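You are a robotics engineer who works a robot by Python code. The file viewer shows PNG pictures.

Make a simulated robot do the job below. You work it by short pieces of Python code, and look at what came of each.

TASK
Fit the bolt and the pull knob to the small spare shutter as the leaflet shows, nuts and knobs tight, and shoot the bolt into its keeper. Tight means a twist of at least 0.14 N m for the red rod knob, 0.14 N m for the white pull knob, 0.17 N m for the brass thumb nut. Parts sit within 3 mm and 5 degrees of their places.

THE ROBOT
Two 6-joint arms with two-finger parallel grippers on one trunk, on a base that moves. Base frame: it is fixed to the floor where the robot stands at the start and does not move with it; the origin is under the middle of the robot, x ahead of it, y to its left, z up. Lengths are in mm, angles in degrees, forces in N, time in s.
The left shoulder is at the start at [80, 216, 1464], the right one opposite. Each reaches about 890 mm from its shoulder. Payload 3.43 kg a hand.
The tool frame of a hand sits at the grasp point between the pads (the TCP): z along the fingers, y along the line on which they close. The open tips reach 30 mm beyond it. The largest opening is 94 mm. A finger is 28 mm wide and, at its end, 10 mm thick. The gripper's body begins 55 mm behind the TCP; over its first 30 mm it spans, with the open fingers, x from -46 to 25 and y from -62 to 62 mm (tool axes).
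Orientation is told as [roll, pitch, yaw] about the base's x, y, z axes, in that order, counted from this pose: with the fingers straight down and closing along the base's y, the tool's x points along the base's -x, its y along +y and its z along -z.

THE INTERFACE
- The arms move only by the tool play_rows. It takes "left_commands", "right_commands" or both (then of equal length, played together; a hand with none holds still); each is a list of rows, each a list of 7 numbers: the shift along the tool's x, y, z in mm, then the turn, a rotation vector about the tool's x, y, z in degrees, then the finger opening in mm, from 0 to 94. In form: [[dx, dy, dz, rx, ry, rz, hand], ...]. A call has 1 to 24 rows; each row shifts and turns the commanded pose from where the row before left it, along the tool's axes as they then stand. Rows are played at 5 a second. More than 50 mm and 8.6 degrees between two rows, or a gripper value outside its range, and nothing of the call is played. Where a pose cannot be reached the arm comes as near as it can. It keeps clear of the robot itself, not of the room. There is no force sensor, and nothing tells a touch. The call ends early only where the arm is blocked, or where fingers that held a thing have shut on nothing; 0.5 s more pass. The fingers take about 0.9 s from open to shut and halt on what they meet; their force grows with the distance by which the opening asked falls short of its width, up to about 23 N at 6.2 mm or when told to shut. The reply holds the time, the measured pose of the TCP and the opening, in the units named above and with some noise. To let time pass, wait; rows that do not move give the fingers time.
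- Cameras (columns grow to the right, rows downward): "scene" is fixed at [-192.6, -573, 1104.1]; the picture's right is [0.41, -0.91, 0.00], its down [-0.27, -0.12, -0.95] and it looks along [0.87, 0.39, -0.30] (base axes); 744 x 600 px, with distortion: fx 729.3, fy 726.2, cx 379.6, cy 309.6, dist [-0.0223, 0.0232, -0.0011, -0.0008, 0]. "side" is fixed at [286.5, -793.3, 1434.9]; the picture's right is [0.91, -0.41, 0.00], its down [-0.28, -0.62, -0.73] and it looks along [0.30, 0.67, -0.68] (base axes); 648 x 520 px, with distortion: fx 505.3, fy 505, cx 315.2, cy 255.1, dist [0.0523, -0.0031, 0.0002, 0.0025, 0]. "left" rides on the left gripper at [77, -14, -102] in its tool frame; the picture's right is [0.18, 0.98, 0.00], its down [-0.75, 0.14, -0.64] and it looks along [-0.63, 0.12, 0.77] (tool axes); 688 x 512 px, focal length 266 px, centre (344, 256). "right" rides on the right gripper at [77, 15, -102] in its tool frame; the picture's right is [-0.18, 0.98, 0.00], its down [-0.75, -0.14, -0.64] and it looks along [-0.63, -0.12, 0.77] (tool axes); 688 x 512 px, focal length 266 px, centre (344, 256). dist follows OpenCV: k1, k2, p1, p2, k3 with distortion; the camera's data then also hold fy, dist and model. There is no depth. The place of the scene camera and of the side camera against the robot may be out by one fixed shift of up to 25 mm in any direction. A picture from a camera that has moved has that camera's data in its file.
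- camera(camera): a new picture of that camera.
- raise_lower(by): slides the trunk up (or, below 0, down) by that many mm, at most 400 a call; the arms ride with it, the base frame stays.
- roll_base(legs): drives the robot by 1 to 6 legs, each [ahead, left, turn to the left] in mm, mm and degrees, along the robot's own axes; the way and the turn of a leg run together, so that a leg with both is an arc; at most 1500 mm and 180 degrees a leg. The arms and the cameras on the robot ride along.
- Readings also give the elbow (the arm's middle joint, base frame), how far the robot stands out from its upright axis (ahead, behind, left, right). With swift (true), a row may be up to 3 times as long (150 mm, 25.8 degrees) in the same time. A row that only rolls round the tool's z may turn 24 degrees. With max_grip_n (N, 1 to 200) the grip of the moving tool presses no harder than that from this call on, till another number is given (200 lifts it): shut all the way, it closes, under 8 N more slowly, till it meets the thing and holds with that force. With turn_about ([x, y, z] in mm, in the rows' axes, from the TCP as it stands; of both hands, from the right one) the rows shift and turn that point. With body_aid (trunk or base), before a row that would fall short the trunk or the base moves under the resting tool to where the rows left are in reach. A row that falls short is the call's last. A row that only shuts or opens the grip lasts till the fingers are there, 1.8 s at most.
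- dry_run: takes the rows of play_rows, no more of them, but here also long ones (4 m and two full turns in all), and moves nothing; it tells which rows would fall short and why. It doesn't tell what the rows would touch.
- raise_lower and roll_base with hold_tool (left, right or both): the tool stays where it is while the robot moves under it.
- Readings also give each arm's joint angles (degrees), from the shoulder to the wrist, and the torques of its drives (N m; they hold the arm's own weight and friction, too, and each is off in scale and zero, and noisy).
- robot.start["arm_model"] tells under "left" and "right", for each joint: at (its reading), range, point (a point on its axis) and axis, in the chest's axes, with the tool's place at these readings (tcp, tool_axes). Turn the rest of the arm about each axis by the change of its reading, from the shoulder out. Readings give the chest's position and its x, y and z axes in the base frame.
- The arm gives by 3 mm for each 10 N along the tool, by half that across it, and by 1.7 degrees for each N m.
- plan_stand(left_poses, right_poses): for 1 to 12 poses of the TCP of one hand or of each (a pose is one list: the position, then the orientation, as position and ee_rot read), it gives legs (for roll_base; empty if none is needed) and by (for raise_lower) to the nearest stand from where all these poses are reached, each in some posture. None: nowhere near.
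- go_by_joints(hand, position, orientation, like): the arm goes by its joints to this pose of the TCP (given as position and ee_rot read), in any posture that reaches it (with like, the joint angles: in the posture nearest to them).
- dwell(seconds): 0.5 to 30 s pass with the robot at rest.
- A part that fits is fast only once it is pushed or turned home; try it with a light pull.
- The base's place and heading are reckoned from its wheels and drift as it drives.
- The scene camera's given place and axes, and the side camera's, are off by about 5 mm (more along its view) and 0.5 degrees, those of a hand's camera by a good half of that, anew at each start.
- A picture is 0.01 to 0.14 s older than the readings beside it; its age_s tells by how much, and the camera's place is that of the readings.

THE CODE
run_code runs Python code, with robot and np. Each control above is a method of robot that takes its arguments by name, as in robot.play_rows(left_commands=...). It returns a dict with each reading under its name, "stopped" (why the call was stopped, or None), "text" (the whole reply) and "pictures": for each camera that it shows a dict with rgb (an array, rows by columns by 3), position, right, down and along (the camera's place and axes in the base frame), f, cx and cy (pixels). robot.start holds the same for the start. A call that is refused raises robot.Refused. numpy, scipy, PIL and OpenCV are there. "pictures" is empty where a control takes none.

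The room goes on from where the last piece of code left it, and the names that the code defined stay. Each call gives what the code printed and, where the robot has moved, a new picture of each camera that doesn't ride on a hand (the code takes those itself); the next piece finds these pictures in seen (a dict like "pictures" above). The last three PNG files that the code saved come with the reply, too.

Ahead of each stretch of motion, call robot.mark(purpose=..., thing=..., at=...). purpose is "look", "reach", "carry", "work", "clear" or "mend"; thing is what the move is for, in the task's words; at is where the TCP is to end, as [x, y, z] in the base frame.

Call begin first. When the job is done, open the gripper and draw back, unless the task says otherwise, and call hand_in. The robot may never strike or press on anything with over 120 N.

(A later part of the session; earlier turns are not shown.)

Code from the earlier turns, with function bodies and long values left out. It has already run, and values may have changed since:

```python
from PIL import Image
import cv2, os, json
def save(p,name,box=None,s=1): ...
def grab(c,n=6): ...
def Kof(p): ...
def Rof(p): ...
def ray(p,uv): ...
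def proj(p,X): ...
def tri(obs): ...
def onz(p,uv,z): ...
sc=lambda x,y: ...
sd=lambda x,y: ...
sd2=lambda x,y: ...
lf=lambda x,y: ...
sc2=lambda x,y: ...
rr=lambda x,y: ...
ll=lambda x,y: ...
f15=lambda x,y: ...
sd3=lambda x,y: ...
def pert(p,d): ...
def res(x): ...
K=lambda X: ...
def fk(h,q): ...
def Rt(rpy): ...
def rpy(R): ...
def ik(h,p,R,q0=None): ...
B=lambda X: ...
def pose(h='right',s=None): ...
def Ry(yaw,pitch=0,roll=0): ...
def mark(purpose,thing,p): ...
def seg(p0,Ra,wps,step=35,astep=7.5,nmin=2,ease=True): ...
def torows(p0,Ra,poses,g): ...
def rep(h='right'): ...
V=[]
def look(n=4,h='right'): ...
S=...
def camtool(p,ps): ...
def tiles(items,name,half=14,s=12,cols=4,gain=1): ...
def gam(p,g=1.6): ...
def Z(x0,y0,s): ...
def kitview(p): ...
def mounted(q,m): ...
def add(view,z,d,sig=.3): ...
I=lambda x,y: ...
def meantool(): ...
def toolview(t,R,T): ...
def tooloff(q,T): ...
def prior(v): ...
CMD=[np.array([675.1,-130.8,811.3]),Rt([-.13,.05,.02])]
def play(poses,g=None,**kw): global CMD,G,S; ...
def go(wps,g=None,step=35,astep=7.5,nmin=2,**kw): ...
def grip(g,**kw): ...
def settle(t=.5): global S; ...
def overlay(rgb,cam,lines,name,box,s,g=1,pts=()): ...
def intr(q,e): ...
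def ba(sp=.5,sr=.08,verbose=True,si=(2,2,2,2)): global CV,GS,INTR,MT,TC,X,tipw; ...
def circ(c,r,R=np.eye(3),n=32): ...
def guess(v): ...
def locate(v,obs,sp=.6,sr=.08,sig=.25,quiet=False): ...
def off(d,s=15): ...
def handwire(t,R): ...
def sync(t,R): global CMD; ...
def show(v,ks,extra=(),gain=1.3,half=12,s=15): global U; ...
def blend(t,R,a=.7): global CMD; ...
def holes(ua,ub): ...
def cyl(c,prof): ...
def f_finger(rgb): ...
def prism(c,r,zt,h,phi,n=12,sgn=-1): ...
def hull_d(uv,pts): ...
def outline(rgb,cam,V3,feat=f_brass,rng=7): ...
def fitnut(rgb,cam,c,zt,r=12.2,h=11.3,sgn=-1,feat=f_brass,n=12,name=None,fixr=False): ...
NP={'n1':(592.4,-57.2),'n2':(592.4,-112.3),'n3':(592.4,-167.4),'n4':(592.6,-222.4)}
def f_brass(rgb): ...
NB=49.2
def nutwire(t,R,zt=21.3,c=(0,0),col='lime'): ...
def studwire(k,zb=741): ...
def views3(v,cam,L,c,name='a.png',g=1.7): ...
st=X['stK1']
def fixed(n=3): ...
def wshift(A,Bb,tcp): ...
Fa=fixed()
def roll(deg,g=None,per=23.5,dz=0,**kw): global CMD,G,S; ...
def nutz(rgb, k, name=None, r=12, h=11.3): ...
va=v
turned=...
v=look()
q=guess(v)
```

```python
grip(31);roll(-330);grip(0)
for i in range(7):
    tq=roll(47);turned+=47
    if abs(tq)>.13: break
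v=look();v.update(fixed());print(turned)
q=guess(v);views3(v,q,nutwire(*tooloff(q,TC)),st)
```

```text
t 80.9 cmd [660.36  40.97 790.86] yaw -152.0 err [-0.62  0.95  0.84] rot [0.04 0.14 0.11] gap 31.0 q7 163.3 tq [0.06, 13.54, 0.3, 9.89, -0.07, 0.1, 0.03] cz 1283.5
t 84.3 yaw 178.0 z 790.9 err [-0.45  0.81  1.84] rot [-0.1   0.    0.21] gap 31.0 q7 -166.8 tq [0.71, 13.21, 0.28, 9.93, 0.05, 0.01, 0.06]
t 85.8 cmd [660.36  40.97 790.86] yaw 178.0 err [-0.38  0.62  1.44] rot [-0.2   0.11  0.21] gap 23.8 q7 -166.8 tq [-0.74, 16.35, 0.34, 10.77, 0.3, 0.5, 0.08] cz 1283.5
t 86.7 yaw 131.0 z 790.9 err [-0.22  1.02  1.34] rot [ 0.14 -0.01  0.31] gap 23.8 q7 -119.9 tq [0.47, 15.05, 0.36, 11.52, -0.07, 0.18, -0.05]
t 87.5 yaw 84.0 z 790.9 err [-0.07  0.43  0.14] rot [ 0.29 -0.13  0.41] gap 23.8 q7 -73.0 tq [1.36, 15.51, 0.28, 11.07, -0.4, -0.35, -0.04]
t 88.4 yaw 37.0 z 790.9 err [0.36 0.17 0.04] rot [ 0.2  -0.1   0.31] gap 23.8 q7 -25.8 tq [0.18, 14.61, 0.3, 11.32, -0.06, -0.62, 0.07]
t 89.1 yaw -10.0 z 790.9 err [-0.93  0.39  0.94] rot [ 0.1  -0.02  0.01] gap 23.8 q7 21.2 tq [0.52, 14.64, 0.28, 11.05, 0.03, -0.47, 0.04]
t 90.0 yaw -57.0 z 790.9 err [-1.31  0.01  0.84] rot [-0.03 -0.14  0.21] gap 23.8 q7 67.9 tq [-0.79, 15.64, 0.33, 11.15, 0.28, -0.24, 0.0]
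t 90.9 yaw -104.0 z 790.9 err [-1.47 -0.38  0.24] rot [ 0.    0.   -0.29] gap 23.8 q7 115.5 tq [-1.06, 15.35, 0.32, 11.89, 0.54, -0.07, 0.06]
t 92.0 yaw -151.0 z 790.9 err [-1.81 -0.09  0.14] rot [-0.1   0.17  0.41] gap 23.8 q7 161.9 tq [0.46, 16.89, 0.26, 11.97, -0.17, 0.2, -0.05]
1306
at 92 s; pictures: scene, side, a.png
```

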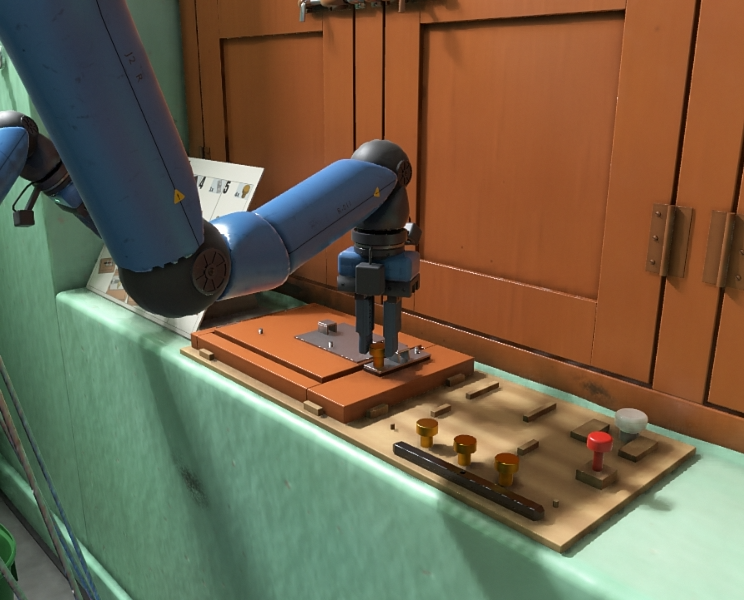

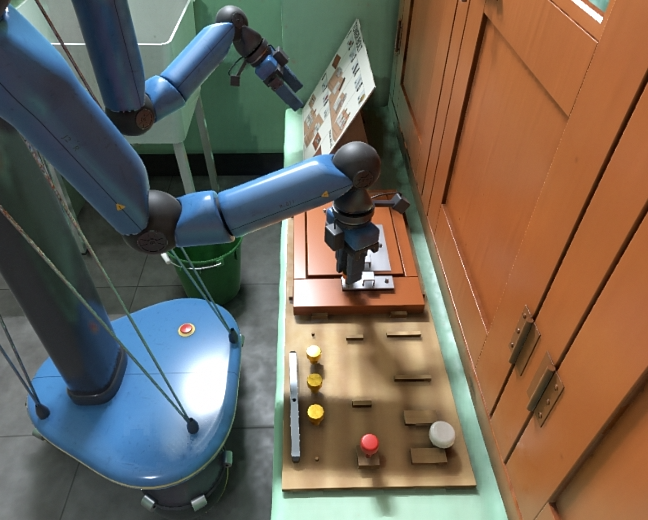

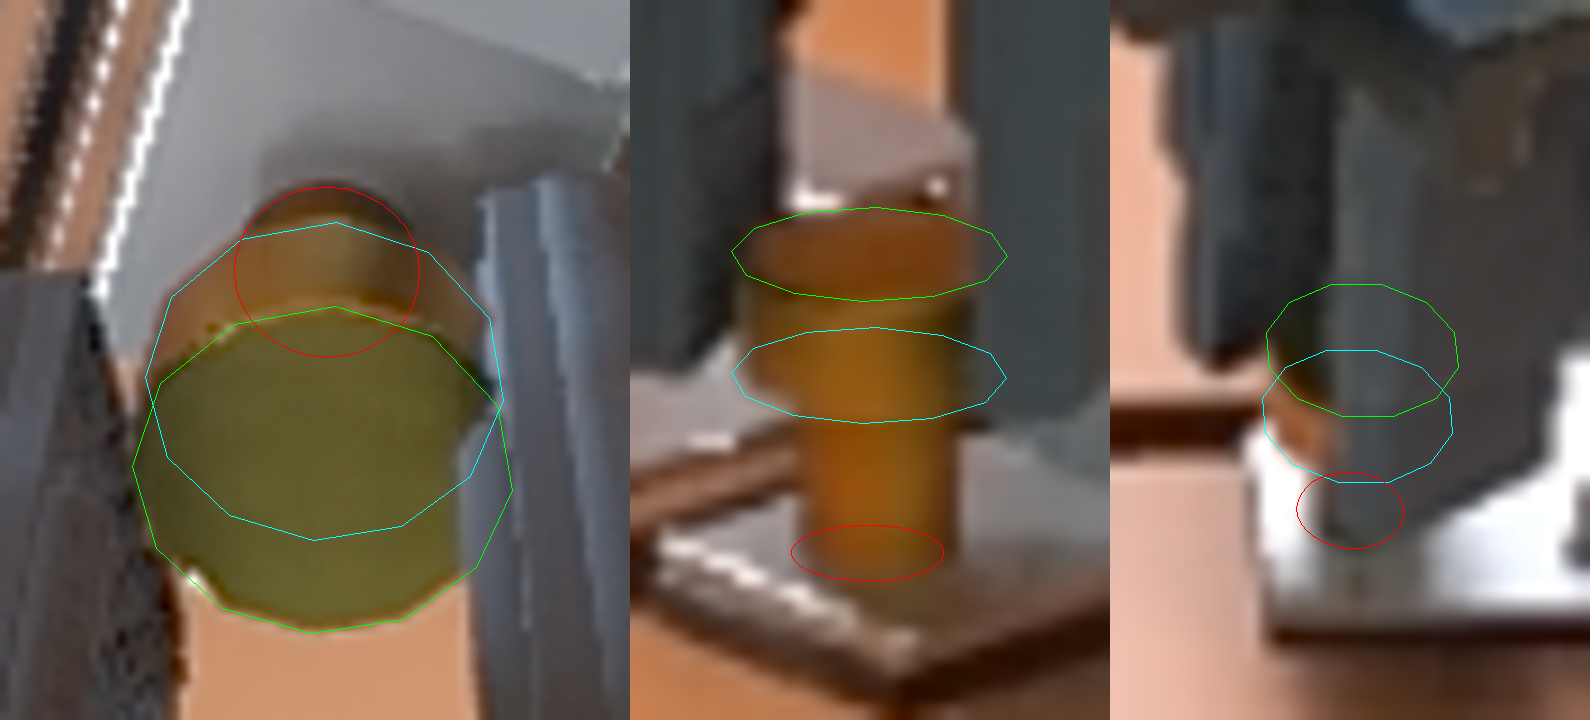

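```python
grip(31);roll(-330);grip(0)
for i in range(7):
    tq=roll(47);turned+=47
    if abs(tq)>.13: break
v=look();v.update(fixed());print(turned)
q=guess(v);views3(v,q,nutwire(*tooloff(q,TC)),st);Image.fromarray(np.hstack([nutz(w['scene'],'stK1') for w in V[-3:]])).save('b.png')
```

```text
t 93.5 cmd [660.36  40.97 790.86] yaw -151.0 err [-1.5  -0.06  0.34] rot [-0.01  0.22  0.41] gap 30.7 q7 161.9 tq [0.26, 13.32, 0.27, 9.7, -0.01, 0.06, 0.03] cz 1285.4
t 97.0 yaw 179.0 z 790.9 err [-0.38  0.62  0.94] rot [0.1  0.1  0.51] gap 30.7 q7 -168.0 tq [0.12, 14.13, 0.25, 9.89, 0.05, -0.04, 0.02]
t 97.7 cmd [660.36  40.97 790.86] yaw 179.0 err [-1.04  0.13  0.74] rot [-0.1   0.2  -0.09] gap 23.7 q7 -167.6 tq [-0.01, 14.71, 0.32, 10.85, 0.44, 0.16, -0.02] cz 1285.4
t 98.6 yaw 132.0 z 790.9 err [-1.06  0.45  0.64] rot [ 0.    0.   -0.09] gap 23.6 q7 -120.5 tq [-1.19, 12.68, 0.29, 9.5, 0.46, -0.08, 0.06]
t 99.4 yaw 85.0 z 790.9 err [-0.78  0.56  0.44] rot [0.   0.   0.01] gap 23.6 q7 -73.6 tq [1.18, 12.49, 0.31, 8.44, -0.19, -0.32, 0.07]
t 100.1 yaw 38.0 z 790.9 err [-0.63  0.19  0.34] rot [-0.02 -0.14  0.41] gap 23.6 q7 -27.1 tq [1.2, 11.96, 0.39, 8.95, -0.3, -0.35, 0.13]
t 100.9 yaw -9.0 z 790.9 err [-1.78  0.36  0.04] rot [0.26 0.36 0.41] gap 23.7 q7 19.9 tq [0.01, 13.95, 0.27, 9.07, -0.16, 0.17, 0.1]
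t 101.7 yaw -56.0 z 790.9 err [-1.76  0.04  0.94] rot [-0.08 -0.06  0.41] gap 23.7 q7 67.1 tq [0.84, 13.33, 0.32, 9.28, -0.13, 0.0, 0.05]
t 102.6 yaw -103.0 z 790.9 err [-0.85  0.21  1.34] rot [ 0.08 -0.12  0.31] gap 23.6 q7 114.1 tq [-0.24, 11.5, 0.33, 9.37, -0.04, -0.39, 0.1]
t 103.5 yaw -150.0 z 790.9 err [-1.26  0.14  1.44] rot [-0.12 -0.19  0.21] gap 23.6 q7 161.2 tq [-1.08, 12.61, 0.31, 8.39, 0.41, -0.33, 0.18]
1635
at 103 s; pictures: scene, side, a.png, b.png
```

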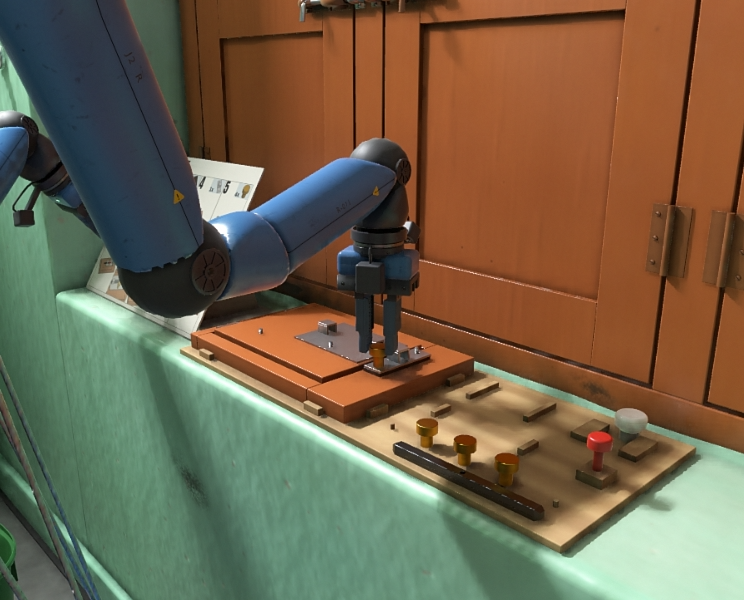

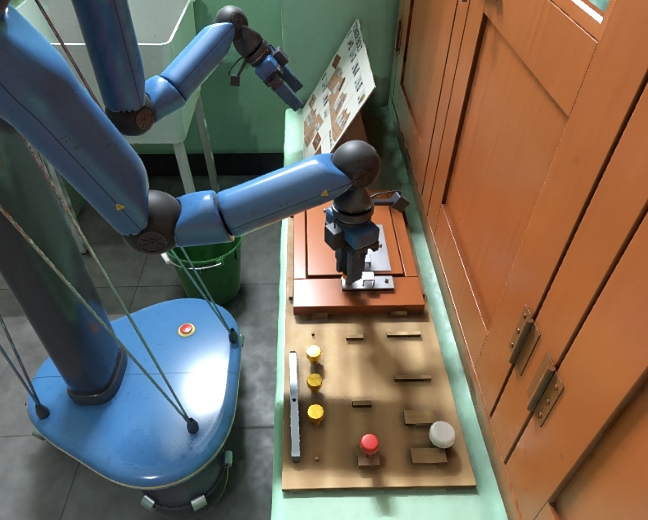

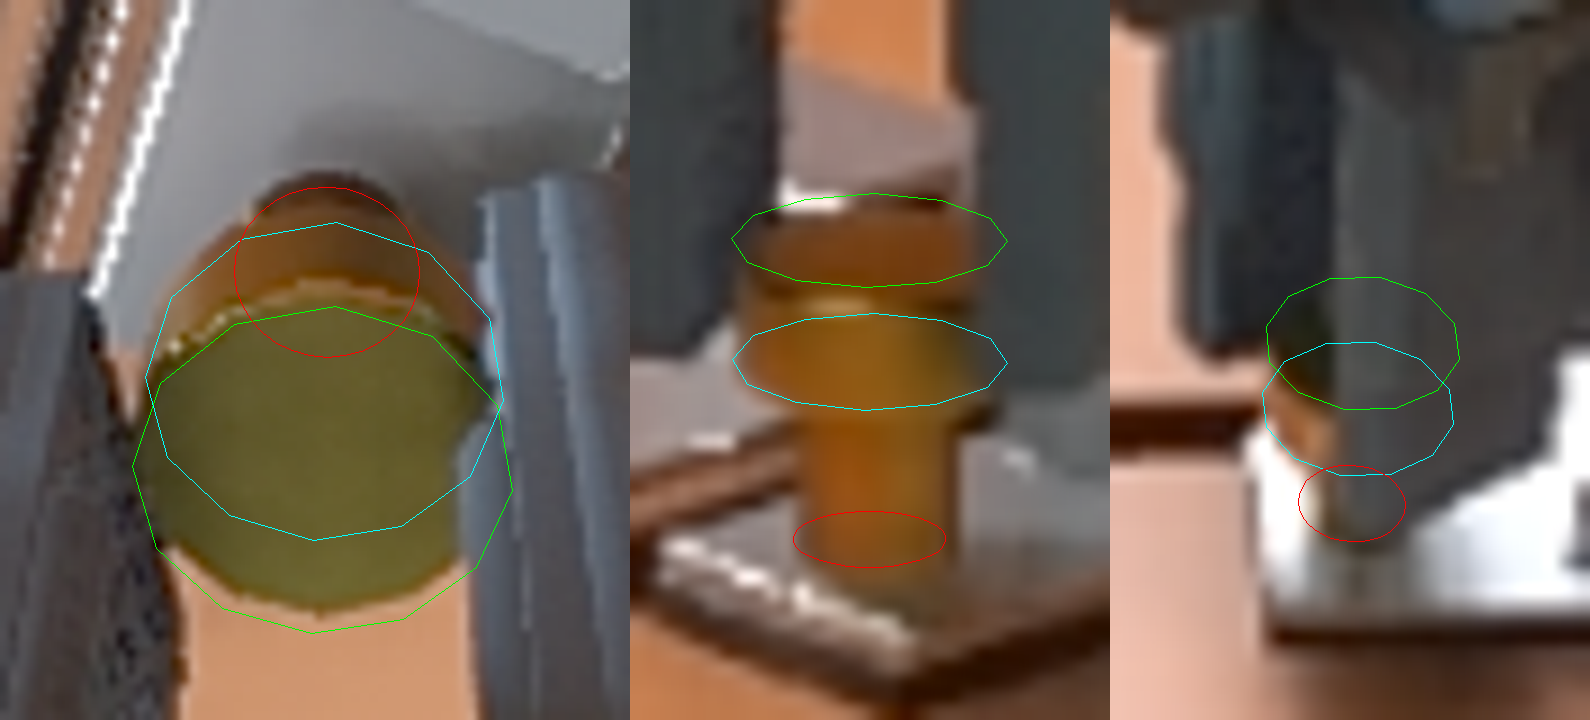

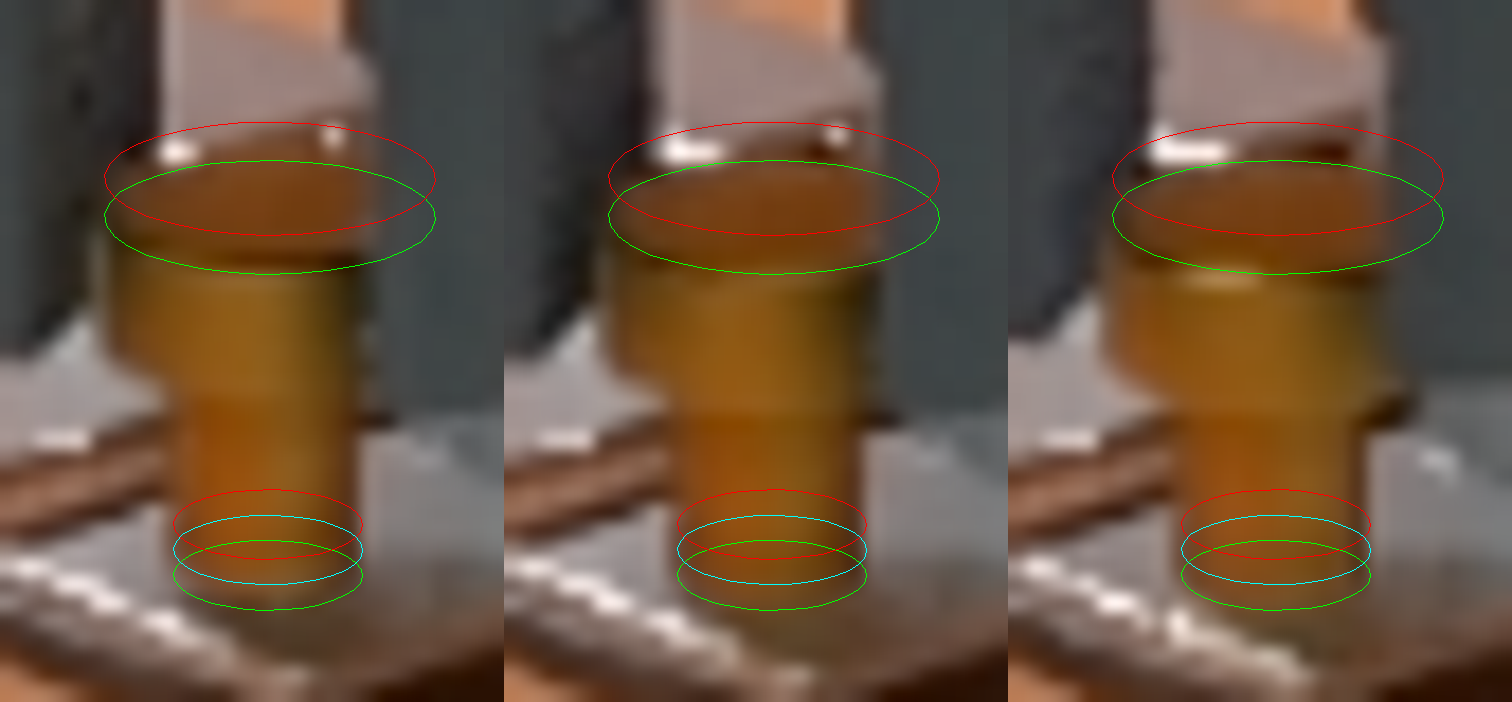

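```python
def tq7(n=2):
    global S
    a=[S['right_joint torques'][6]]
    for i in range(n): S=robot.dwell(seconds=.5);a.append(S['right_joint torques'][6])
    print('tq7',a);return np.mean(a)
tq7();roll(8);turned+=8;tq7()
```

```text
tq7 [0.18, 0.1, 0.09]
t 105.0 yaw -158.0 z 790.9 err [-1.17  0.18  1.34] rot [-0.08  0.19  0.11] gap 23.5 q7 169.1 tq [-0.29, 12.95, 0.28, 8.6, 0.58, -0.28, 0.1]
tq7 [0.1, 0.04, 0.04]
at 106 s; pictures: scene, side
```

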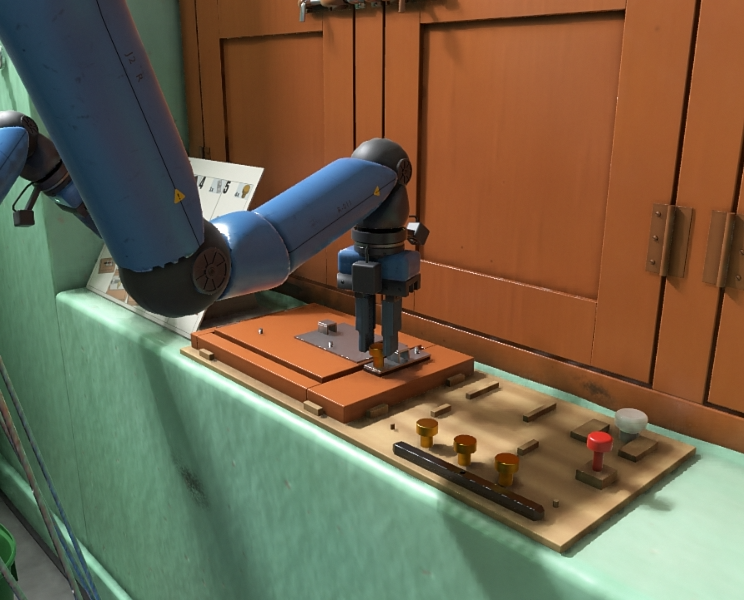

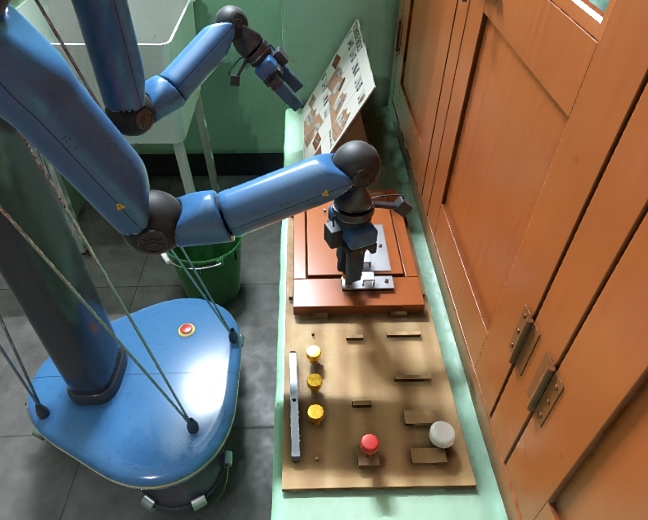

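```python
v=look();v.update(fixed())
def topview(v,zt,cam=None,half=17,s=15,c=(0,0),g=1.7):
    cam=cam or TC;a=(np.arange(2*half*s)+.5)/s-half;yy,xx=np.meshgrid(a,-a)
    uv=proj(cam,np.c_[xx.ravel()+c[0],yy.ravel()+c[1],np.full(xx.size,zt)]).reshape(*xx.shape,2).astype(np.float32)
    return cv2.remap(gam(v,g),uv[...,0],uv[...,1],cv2.INTER_CUBIC)
Image.fromarray(np.hstack([topview(V[-3],21.5),topview(V[-2],24),topview(v,24)])).save('a.png')
save(np.vstack([gam(V[-3],1.3)[30:290,100:560],gam(v,1.3)[30:290,100:560]]),'r.png',s=2.6)
```

```text
at 106 s; pictures: a.png, r.png
```

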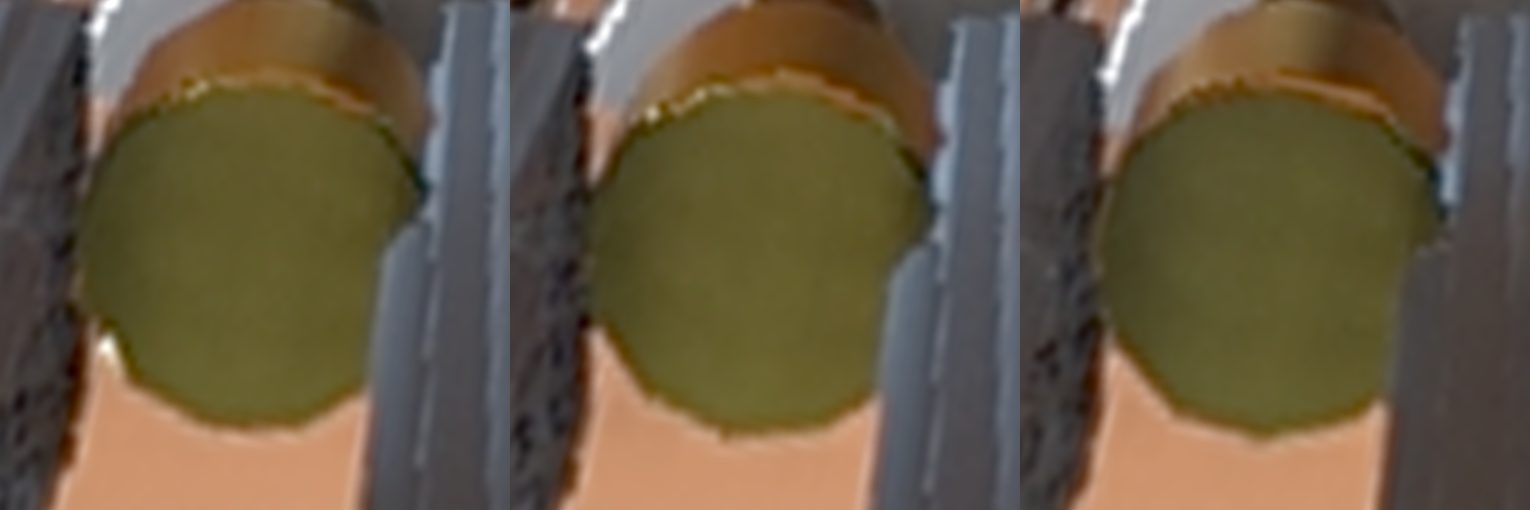

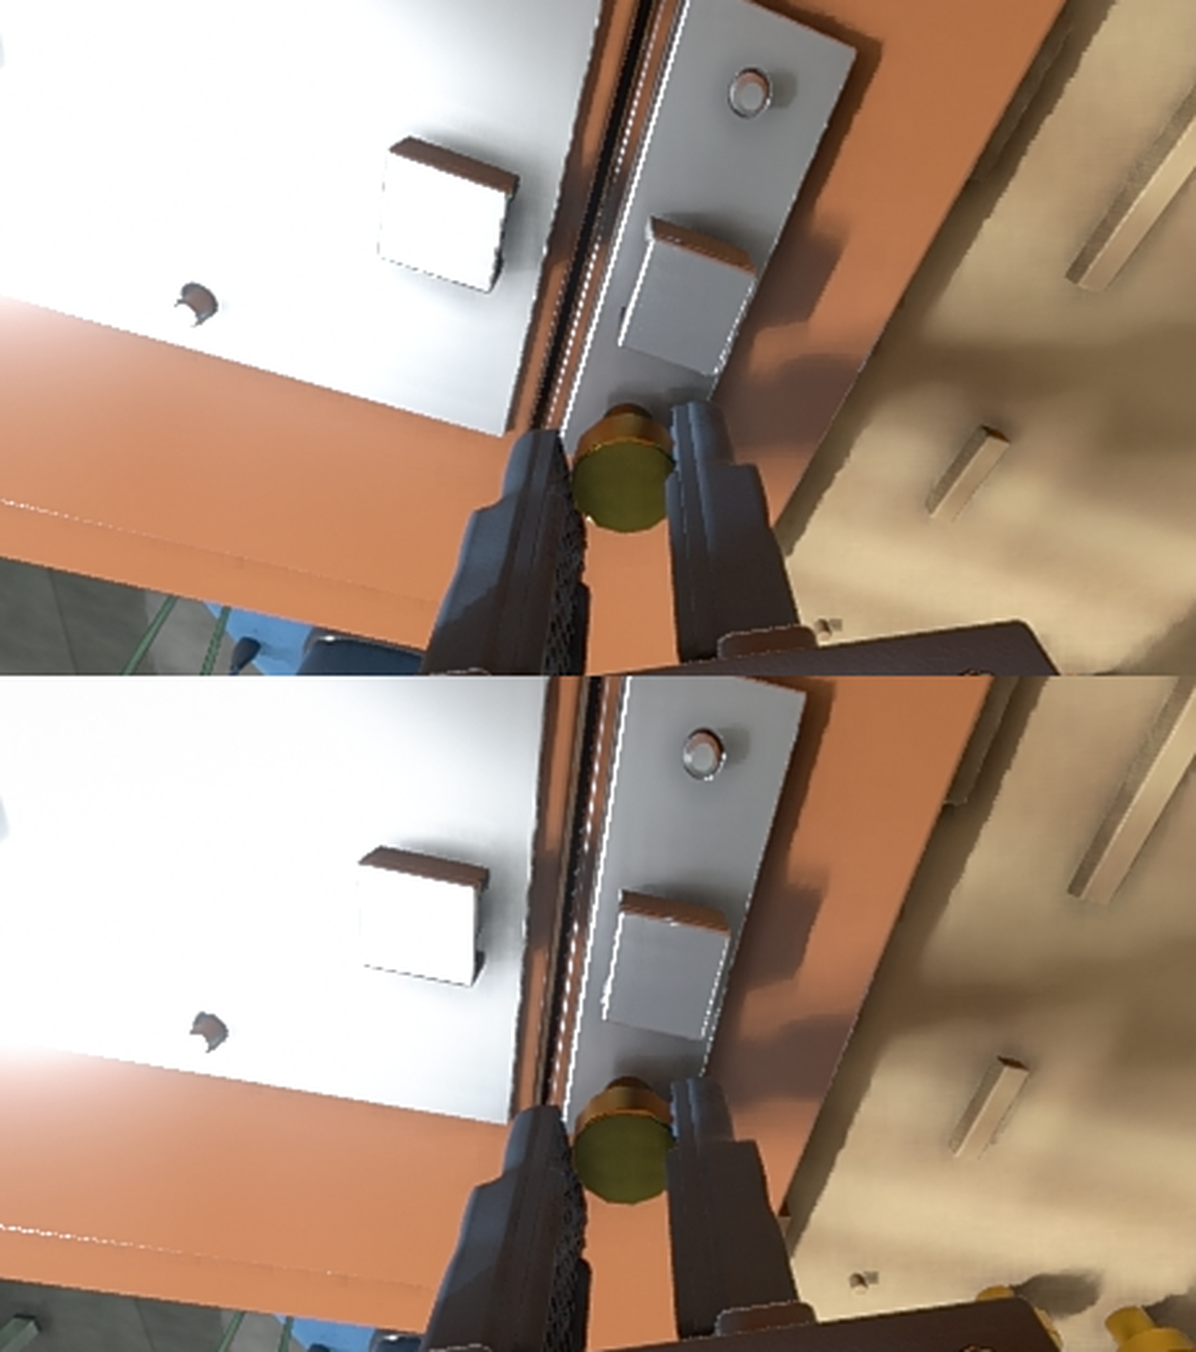

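```python
grip(31,max_grip_n=200);roll(-262)
play([(CMD[0]+[.3,0,-1.5],CMD[1])],31);grip(0)
vs=[look()]
for i in range(3):
    tq=roll(20);vs.append(look())
tq7(1)
Image.fromarray(np.hstack([topview(w,22.5,s=11) for w in vs])).save('a.png')
```

```text
t 106.9 cmd [660.36  40.97 790.86] yaw -158.0 err [-1.85  2.07  1.94] rot [-0.08  0.19  0.11] gap 31.4 q7 169.3 tq [0.55, 14.3, 0.33, 9.63, -0.02, 0.03, -0.04] cz 1285.4
t 109.7 yaw 104.0 z 790.9 err [-0.54 -0.53 -0.36] rot [0.02 0.32 0.31] gap 31.4 q7 -93.0 tq [0.16, 13.82, 0.34, 9.66, -0.09, 0.03, 0.05]
t 110.2 cmd [660.66  40.97 789.36] yaw 104.0 err [-0.75 -0.49  0.84] rot [-0.19  0.36  0.01] gap 31.4 q7 -92.7 tq [0.22, 14.24, 0.35, 9.32, -0.04, 0.06, 0.05] cz 1285.4
t 110.9 cmd [660.66  40.97 789.36] yaw 104.0 err [-0.26 -0.61  0.64] rot [ 0.36 -0.22  0.01] gap 23.5 q7 -92.8 tq [0.29, 12.42, 0.28, 9.32, -0.02, -0.15, 0.0] cz 1285.4
t 111.6 yaw 84.0 z 789.4 err [-0.85  0.01  1.24] rot [-0.09  0.11  0.31] gap 23.3 q7 -73.0 tq [-0.13, 13.27, 0.3, 8.69, -0.04, -0.05, 0.17]
t 112.3 yaw 64.0 z 789.4 err [-1.06  0.25  1.24] rot [-0.13 -0.05  0.41] gap 23.4 q7 -53.1 tq [0.28, 13.18, 0.28, 9.42, -0.1, -0.01, 0.21]
t 112.8 yaw 44.0 z 789.4 err [-0.4   0.74  0.94] rot [0.   0.   0.61] gap 23.2 q7 -33.3 tq [1.59, 11.95, 0.29, 9.2, -0.4, -0.23, 0.2]
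tq7 [0.2, 0.13]
at 113 s; pictures: scene, side, a.png
```

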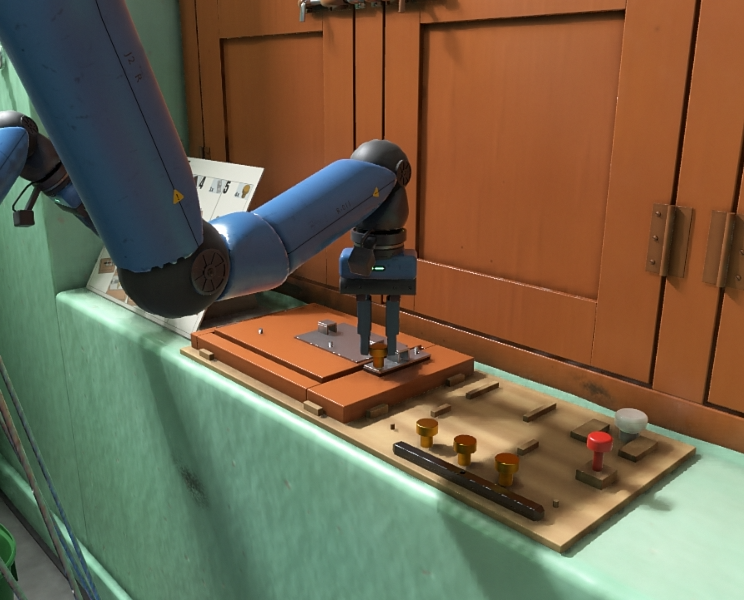

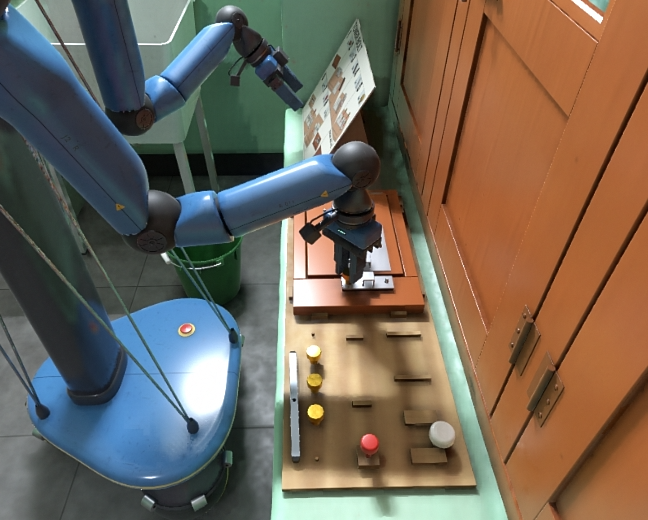

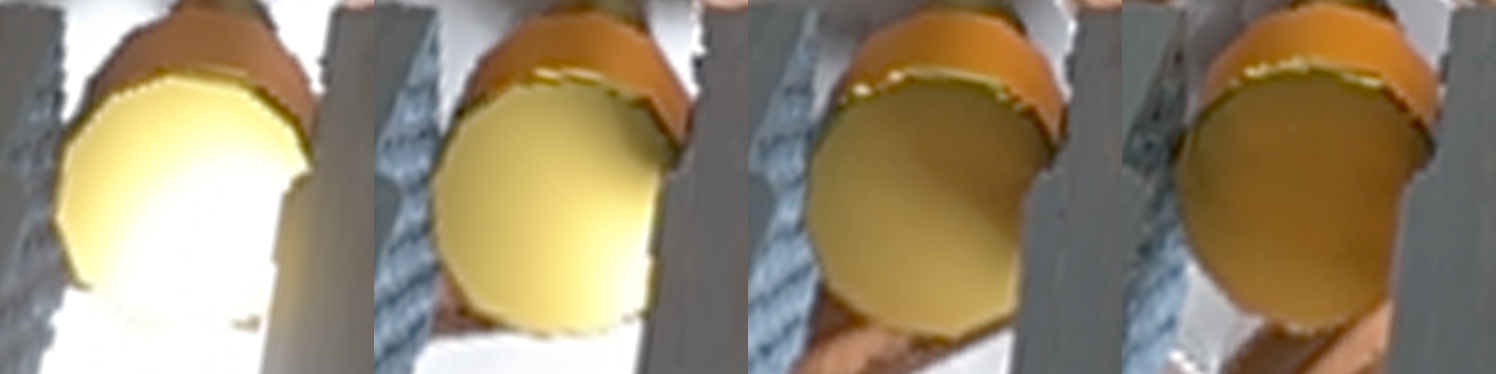

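```python
def tonut(k,yaw,via=None):
    g=np.r_[NP[k],757.3];mark('reach','brass thumb nut',g)
    y0=rpy(CMD[1])[2];p0=CMD[0].copy()
    mid=np.r_[p0[:2]*.55+g[:2]*.45,815]
    w=[(np.r_[p0[:2],809],Ry(y0+(yaw-y0)*.08),1.3),(mid,Ry((y0+yaw)/2))]+(via or [])+[(g+[0,0,18],Ry(yaw)),(g+[0,0,14],Ry(yaw),1.3)]
    go(w,g=34,astep=8)
    v=look();dz=.5*(CMD[0][2]+tooloff(guess(v),TC)[0][2])-736.8
    c,ph,_=fitnut(v['rgb'],TC,(0,0),dz,r=12,sgn=1,name='a.png',fixr=True);print('depth',dz);return c,dz
mark('clear','brass thumb nut',np.r_[CMD[0][:2],809]);grip(34)
CMD[0]=CMD[0]+[-.3,0,.3]
c,dz=tonut('n2',75);v=V[-1]
```

```text
t 114.3 cmd [660.66  40.97 789.36] yaw 44.0 err [-1.59 -0.3   0.84] rot [-0.   -0.14  0.11] gap 34.3 q7 -32.7 tq [0.2, 14.1, 0.28, 9.52, -0.02, -0.04, 0.02] cz 1285.4
t 116.4 cmd [ 592.4 -112.3  771.3] yaw 75.0 err [-0.35  0.46 -0.1 ] rot [0.17 0.26 0.11] gap 34.3 q7 -85.6 tq [0.27, 9.8, 0.29, 9.25, -0.13, 0.06, 0.04] cz 1285.4
nut [ 0.29  0.47 12.  ] phi 26.8 n 151 med 0.37
depth 34.66543381689348
at 116 s; pictures: scene, side, a.png
```

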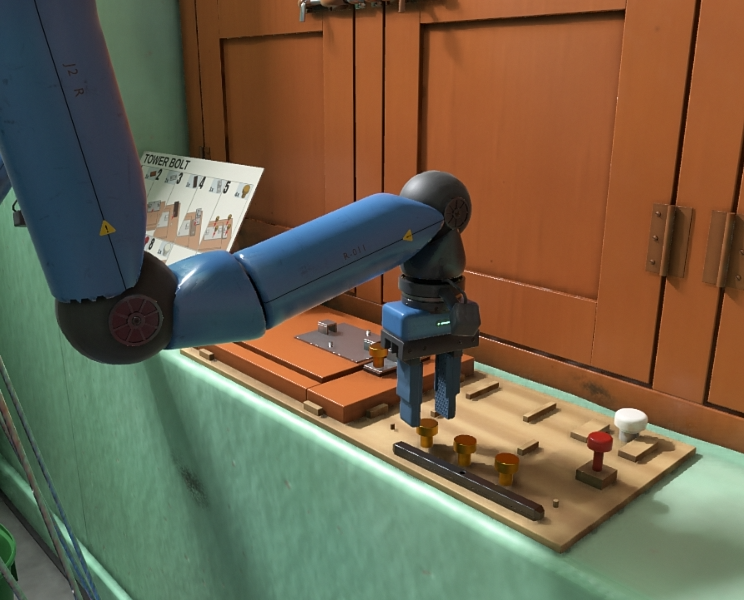

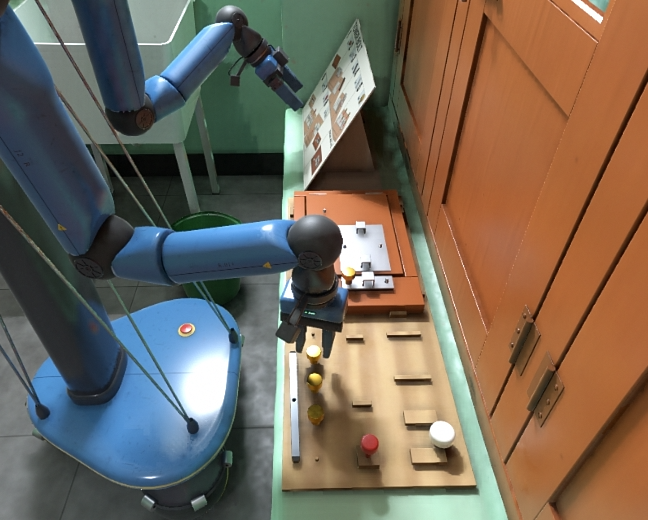

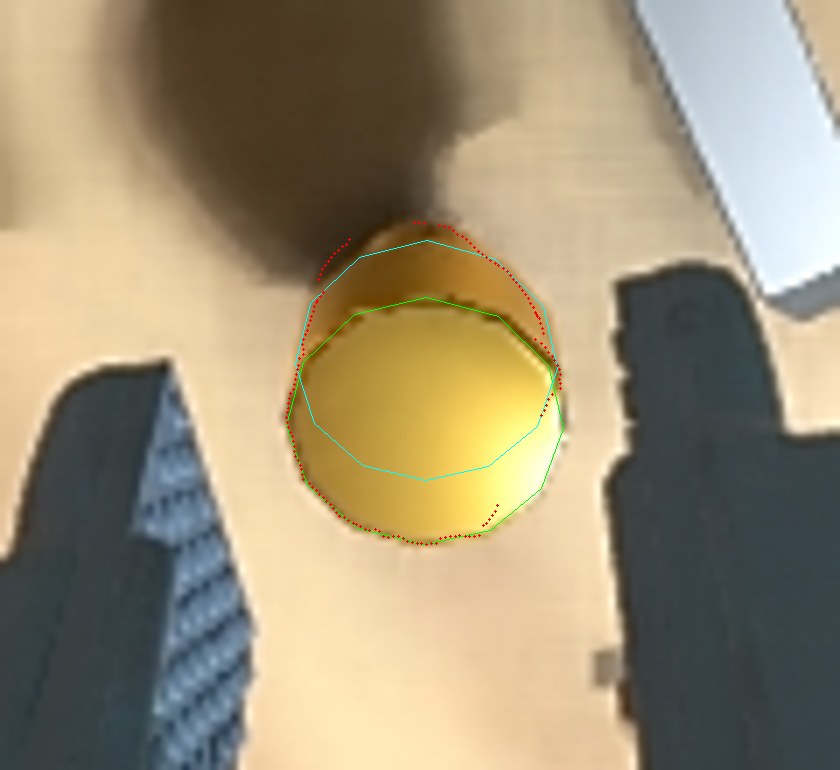

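```python
def takenut(c,dz):
    go([(CMD[0]+CMD[1]@[c[0],c[1],dz-21.0],CMD[1])],step=7);grip(0)
    v=look();print('z',tooloff(guess(v),TC)[0][2]);assert 22<S['right_finger_gap']<25
takenut(c,dz)
st=X['stK2'];tg=st+[0,0,NB+3.5]
mark('carry','brass thumb nut',st+[0,0,NB-4])
go([(CMD[0]+[0,0,18],CMD[1],1.5),((640,-75,815),Ry(105)),((722,20,818),Ry(152)),(tg+[0,0,4],Ry(165)),(tg,Ry(165),2)],astep=8)
v=look();show(v,['stP1','stP2','leafBR','shBR']);save(v,'r.png',(0,0,688,340),2.3)
```

```text
t 117.3 cmd [ 591.88 -112.46  757.63] yaw 75.0 err [0.36 0.7  0.67] rot [0.17 0.26 0.11] gap 34.3 q7 -85.6 tq [-0.06, 9.5, 0.3, 10.1, -0.06, 0.02, 0.04] cz 1285.4
t 118.1 cmd [ 591.88 -112.46  757.63] yaw 75.0 err [ 0.05 -0.63 -0.33] rot [0.2  0.36 0.11] gap 23.5 q7 -85.7 tq [0.18, 10.16, 0.27, 9.71, -0.06, 0.07, 0.01] cz 1285.4
z 756.8169843562721
t 121.4 cmd [732.32  40.8  802.15] yaw 165.0 err [-0.1   0.03  0.95] rot [-0.02  0.32  0.11] gap 23.5 q7 -155.4 tq [0.71, 17.36, 0.25, 10.41, 0.03, 0.09, 0.04] cz 1285.4
at 121 s; pictures: scene, side, t.png, r.png
```

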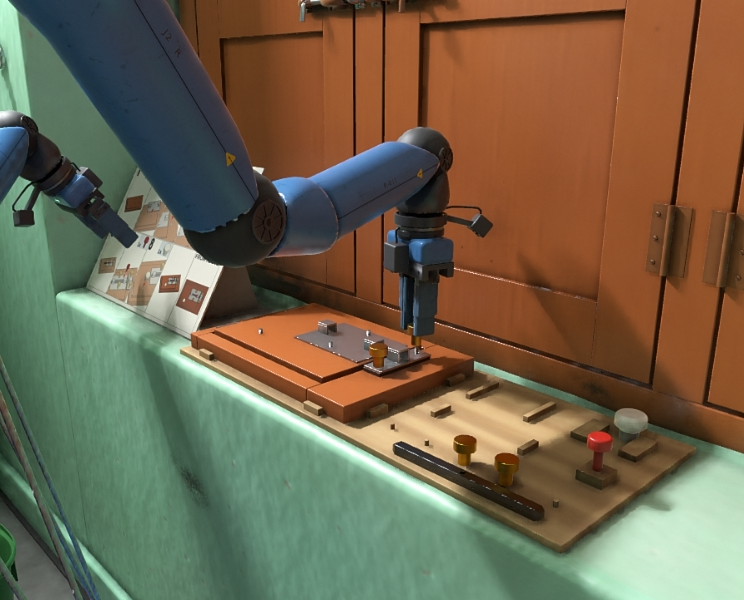

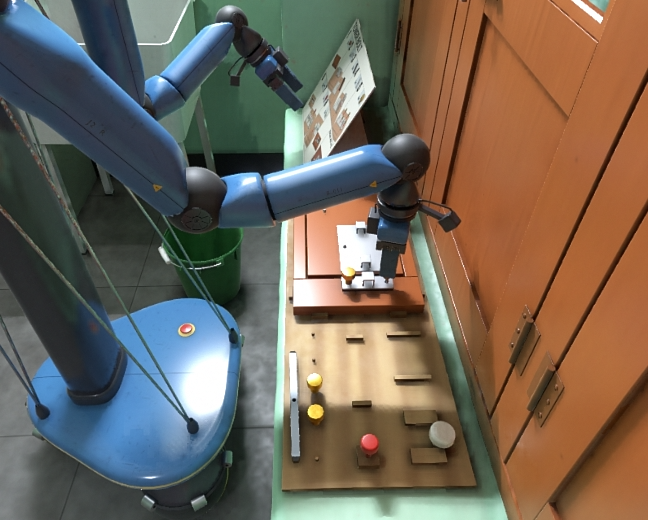

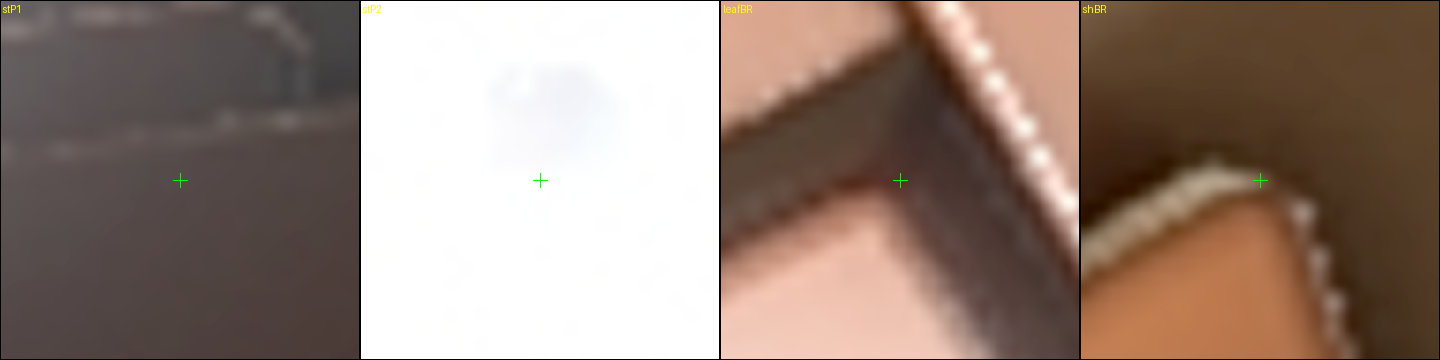

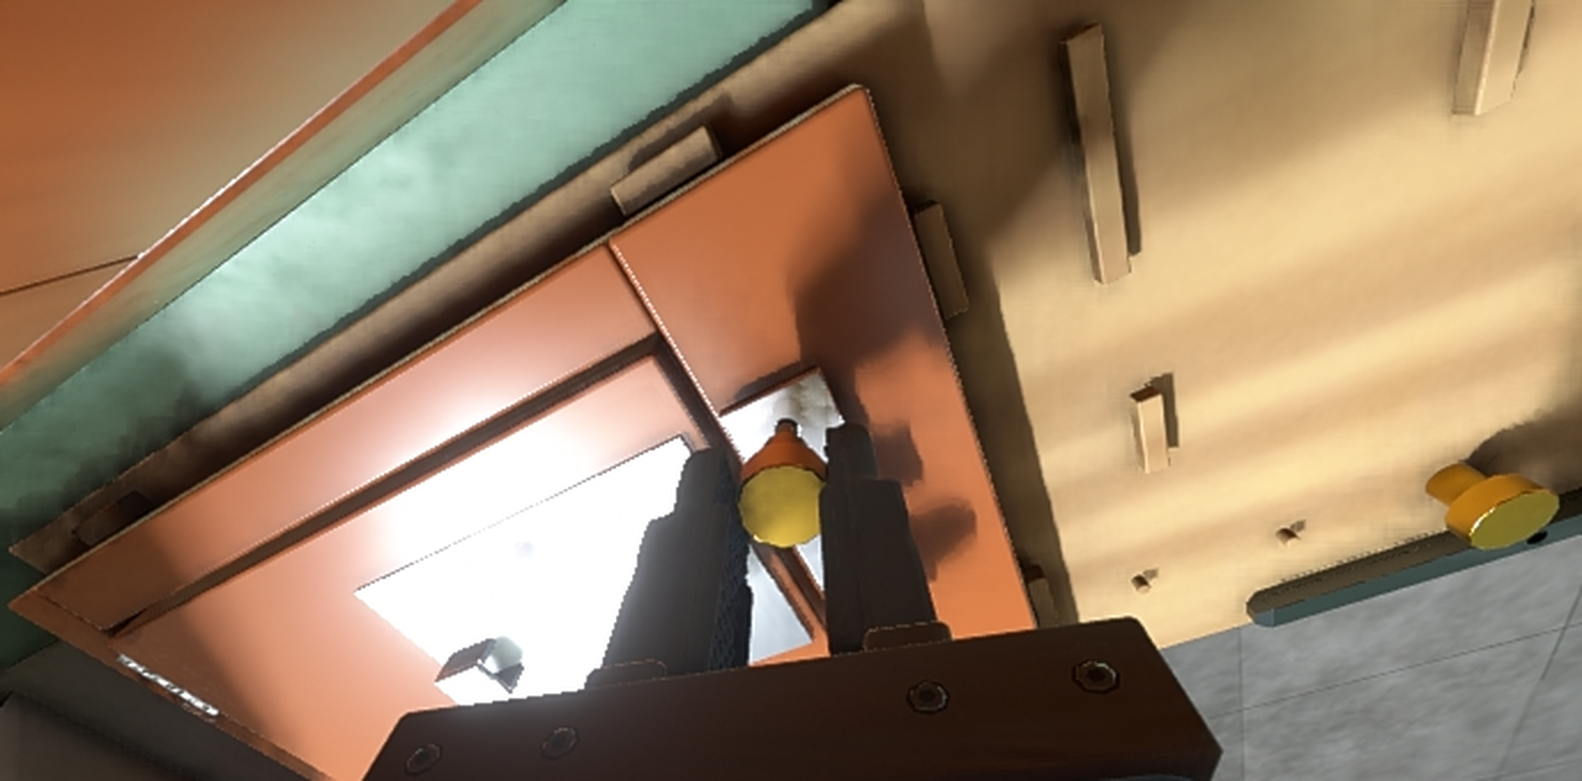

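```python
t,R=locate(v,off(dict(stP2=(-20,5),leafBR=(-17,0),shBR=(18,2)))+[('n3',Z(0,0,2.3)(1514,519))],sig=.6)
views3(v,v['cam'],nutwire(t,R,20.4)+studwire('stK2'),st)
Image.fromarray(np.hstack([topview(V[20],21.3,s=11),topview(V[21],21.3,s=11),topview(V[-2],20.4,s=11),topview(v,20.4,s=11)])).save('b.png')
```

```text
tool [732.53  41.32 803.35] [  0.14  -0.4  165.11] minus cmd [0.21 0.51 1.2 ] d [-0.06 -0.05 -0.01 -0.07  0.04  0.02] res [ 0.79 -0.31  0.56 -0.07 -1.84 -0.26  0.27  1.02]
at 121 s; pictures: a.png, b.png
```

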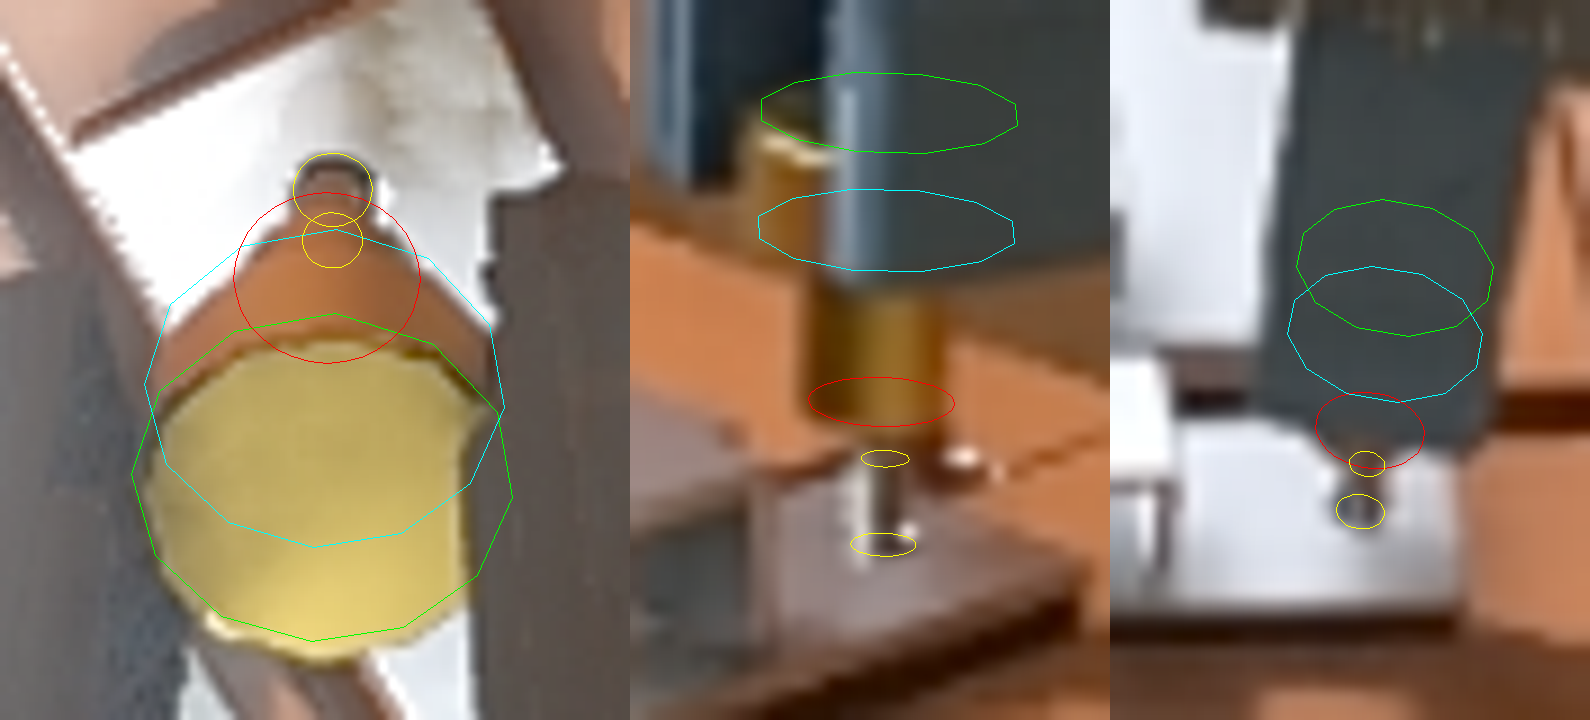

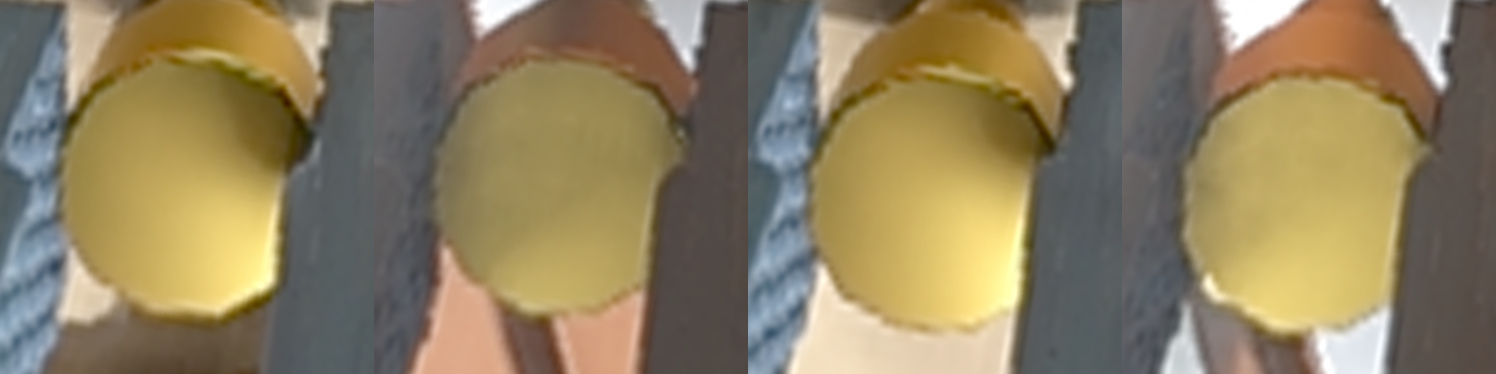

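```python
ec=np.array([-1.3,0,0]);nb=48.5
print(t+R@(ec+[0,0,nb])-st)
e=st-(t+R@(ec+[0,0,nb]))
go([(CMD[0]+[e[0],e[1],e[2]+1],CMD[1],1.5),(CMD[0]+[e[0],e[1],e[2]-5.8],CMD[1])],step=3)
v=look();q=guess(v);views3(v,q,nutwire(*tooloff(q,TC),20.4,ec[:2])+studwire('stK2'),st);nutz(v['scene'],'stK2','b.png');print(wshift(V[-2],v,CMD[0]))
```

```text
[-1.41  0.83  5.41]
t 122.6 cmd [733.73  39.98 790.94] yaw 165.0 err [-1.19  0.88  2.86] rot [ 0.1   0.39 -0.09] gap 23.5 q7 -155.4 tq [-0.01, 15.86, 0.31, 9.06, -0.19, 0.22, 0.07] cz 1284.6
(array([ 0.68, -1.14, -8.25]), np.float64(0.15))
at 123 s; pictures: scene, side, a.png, b.png
```

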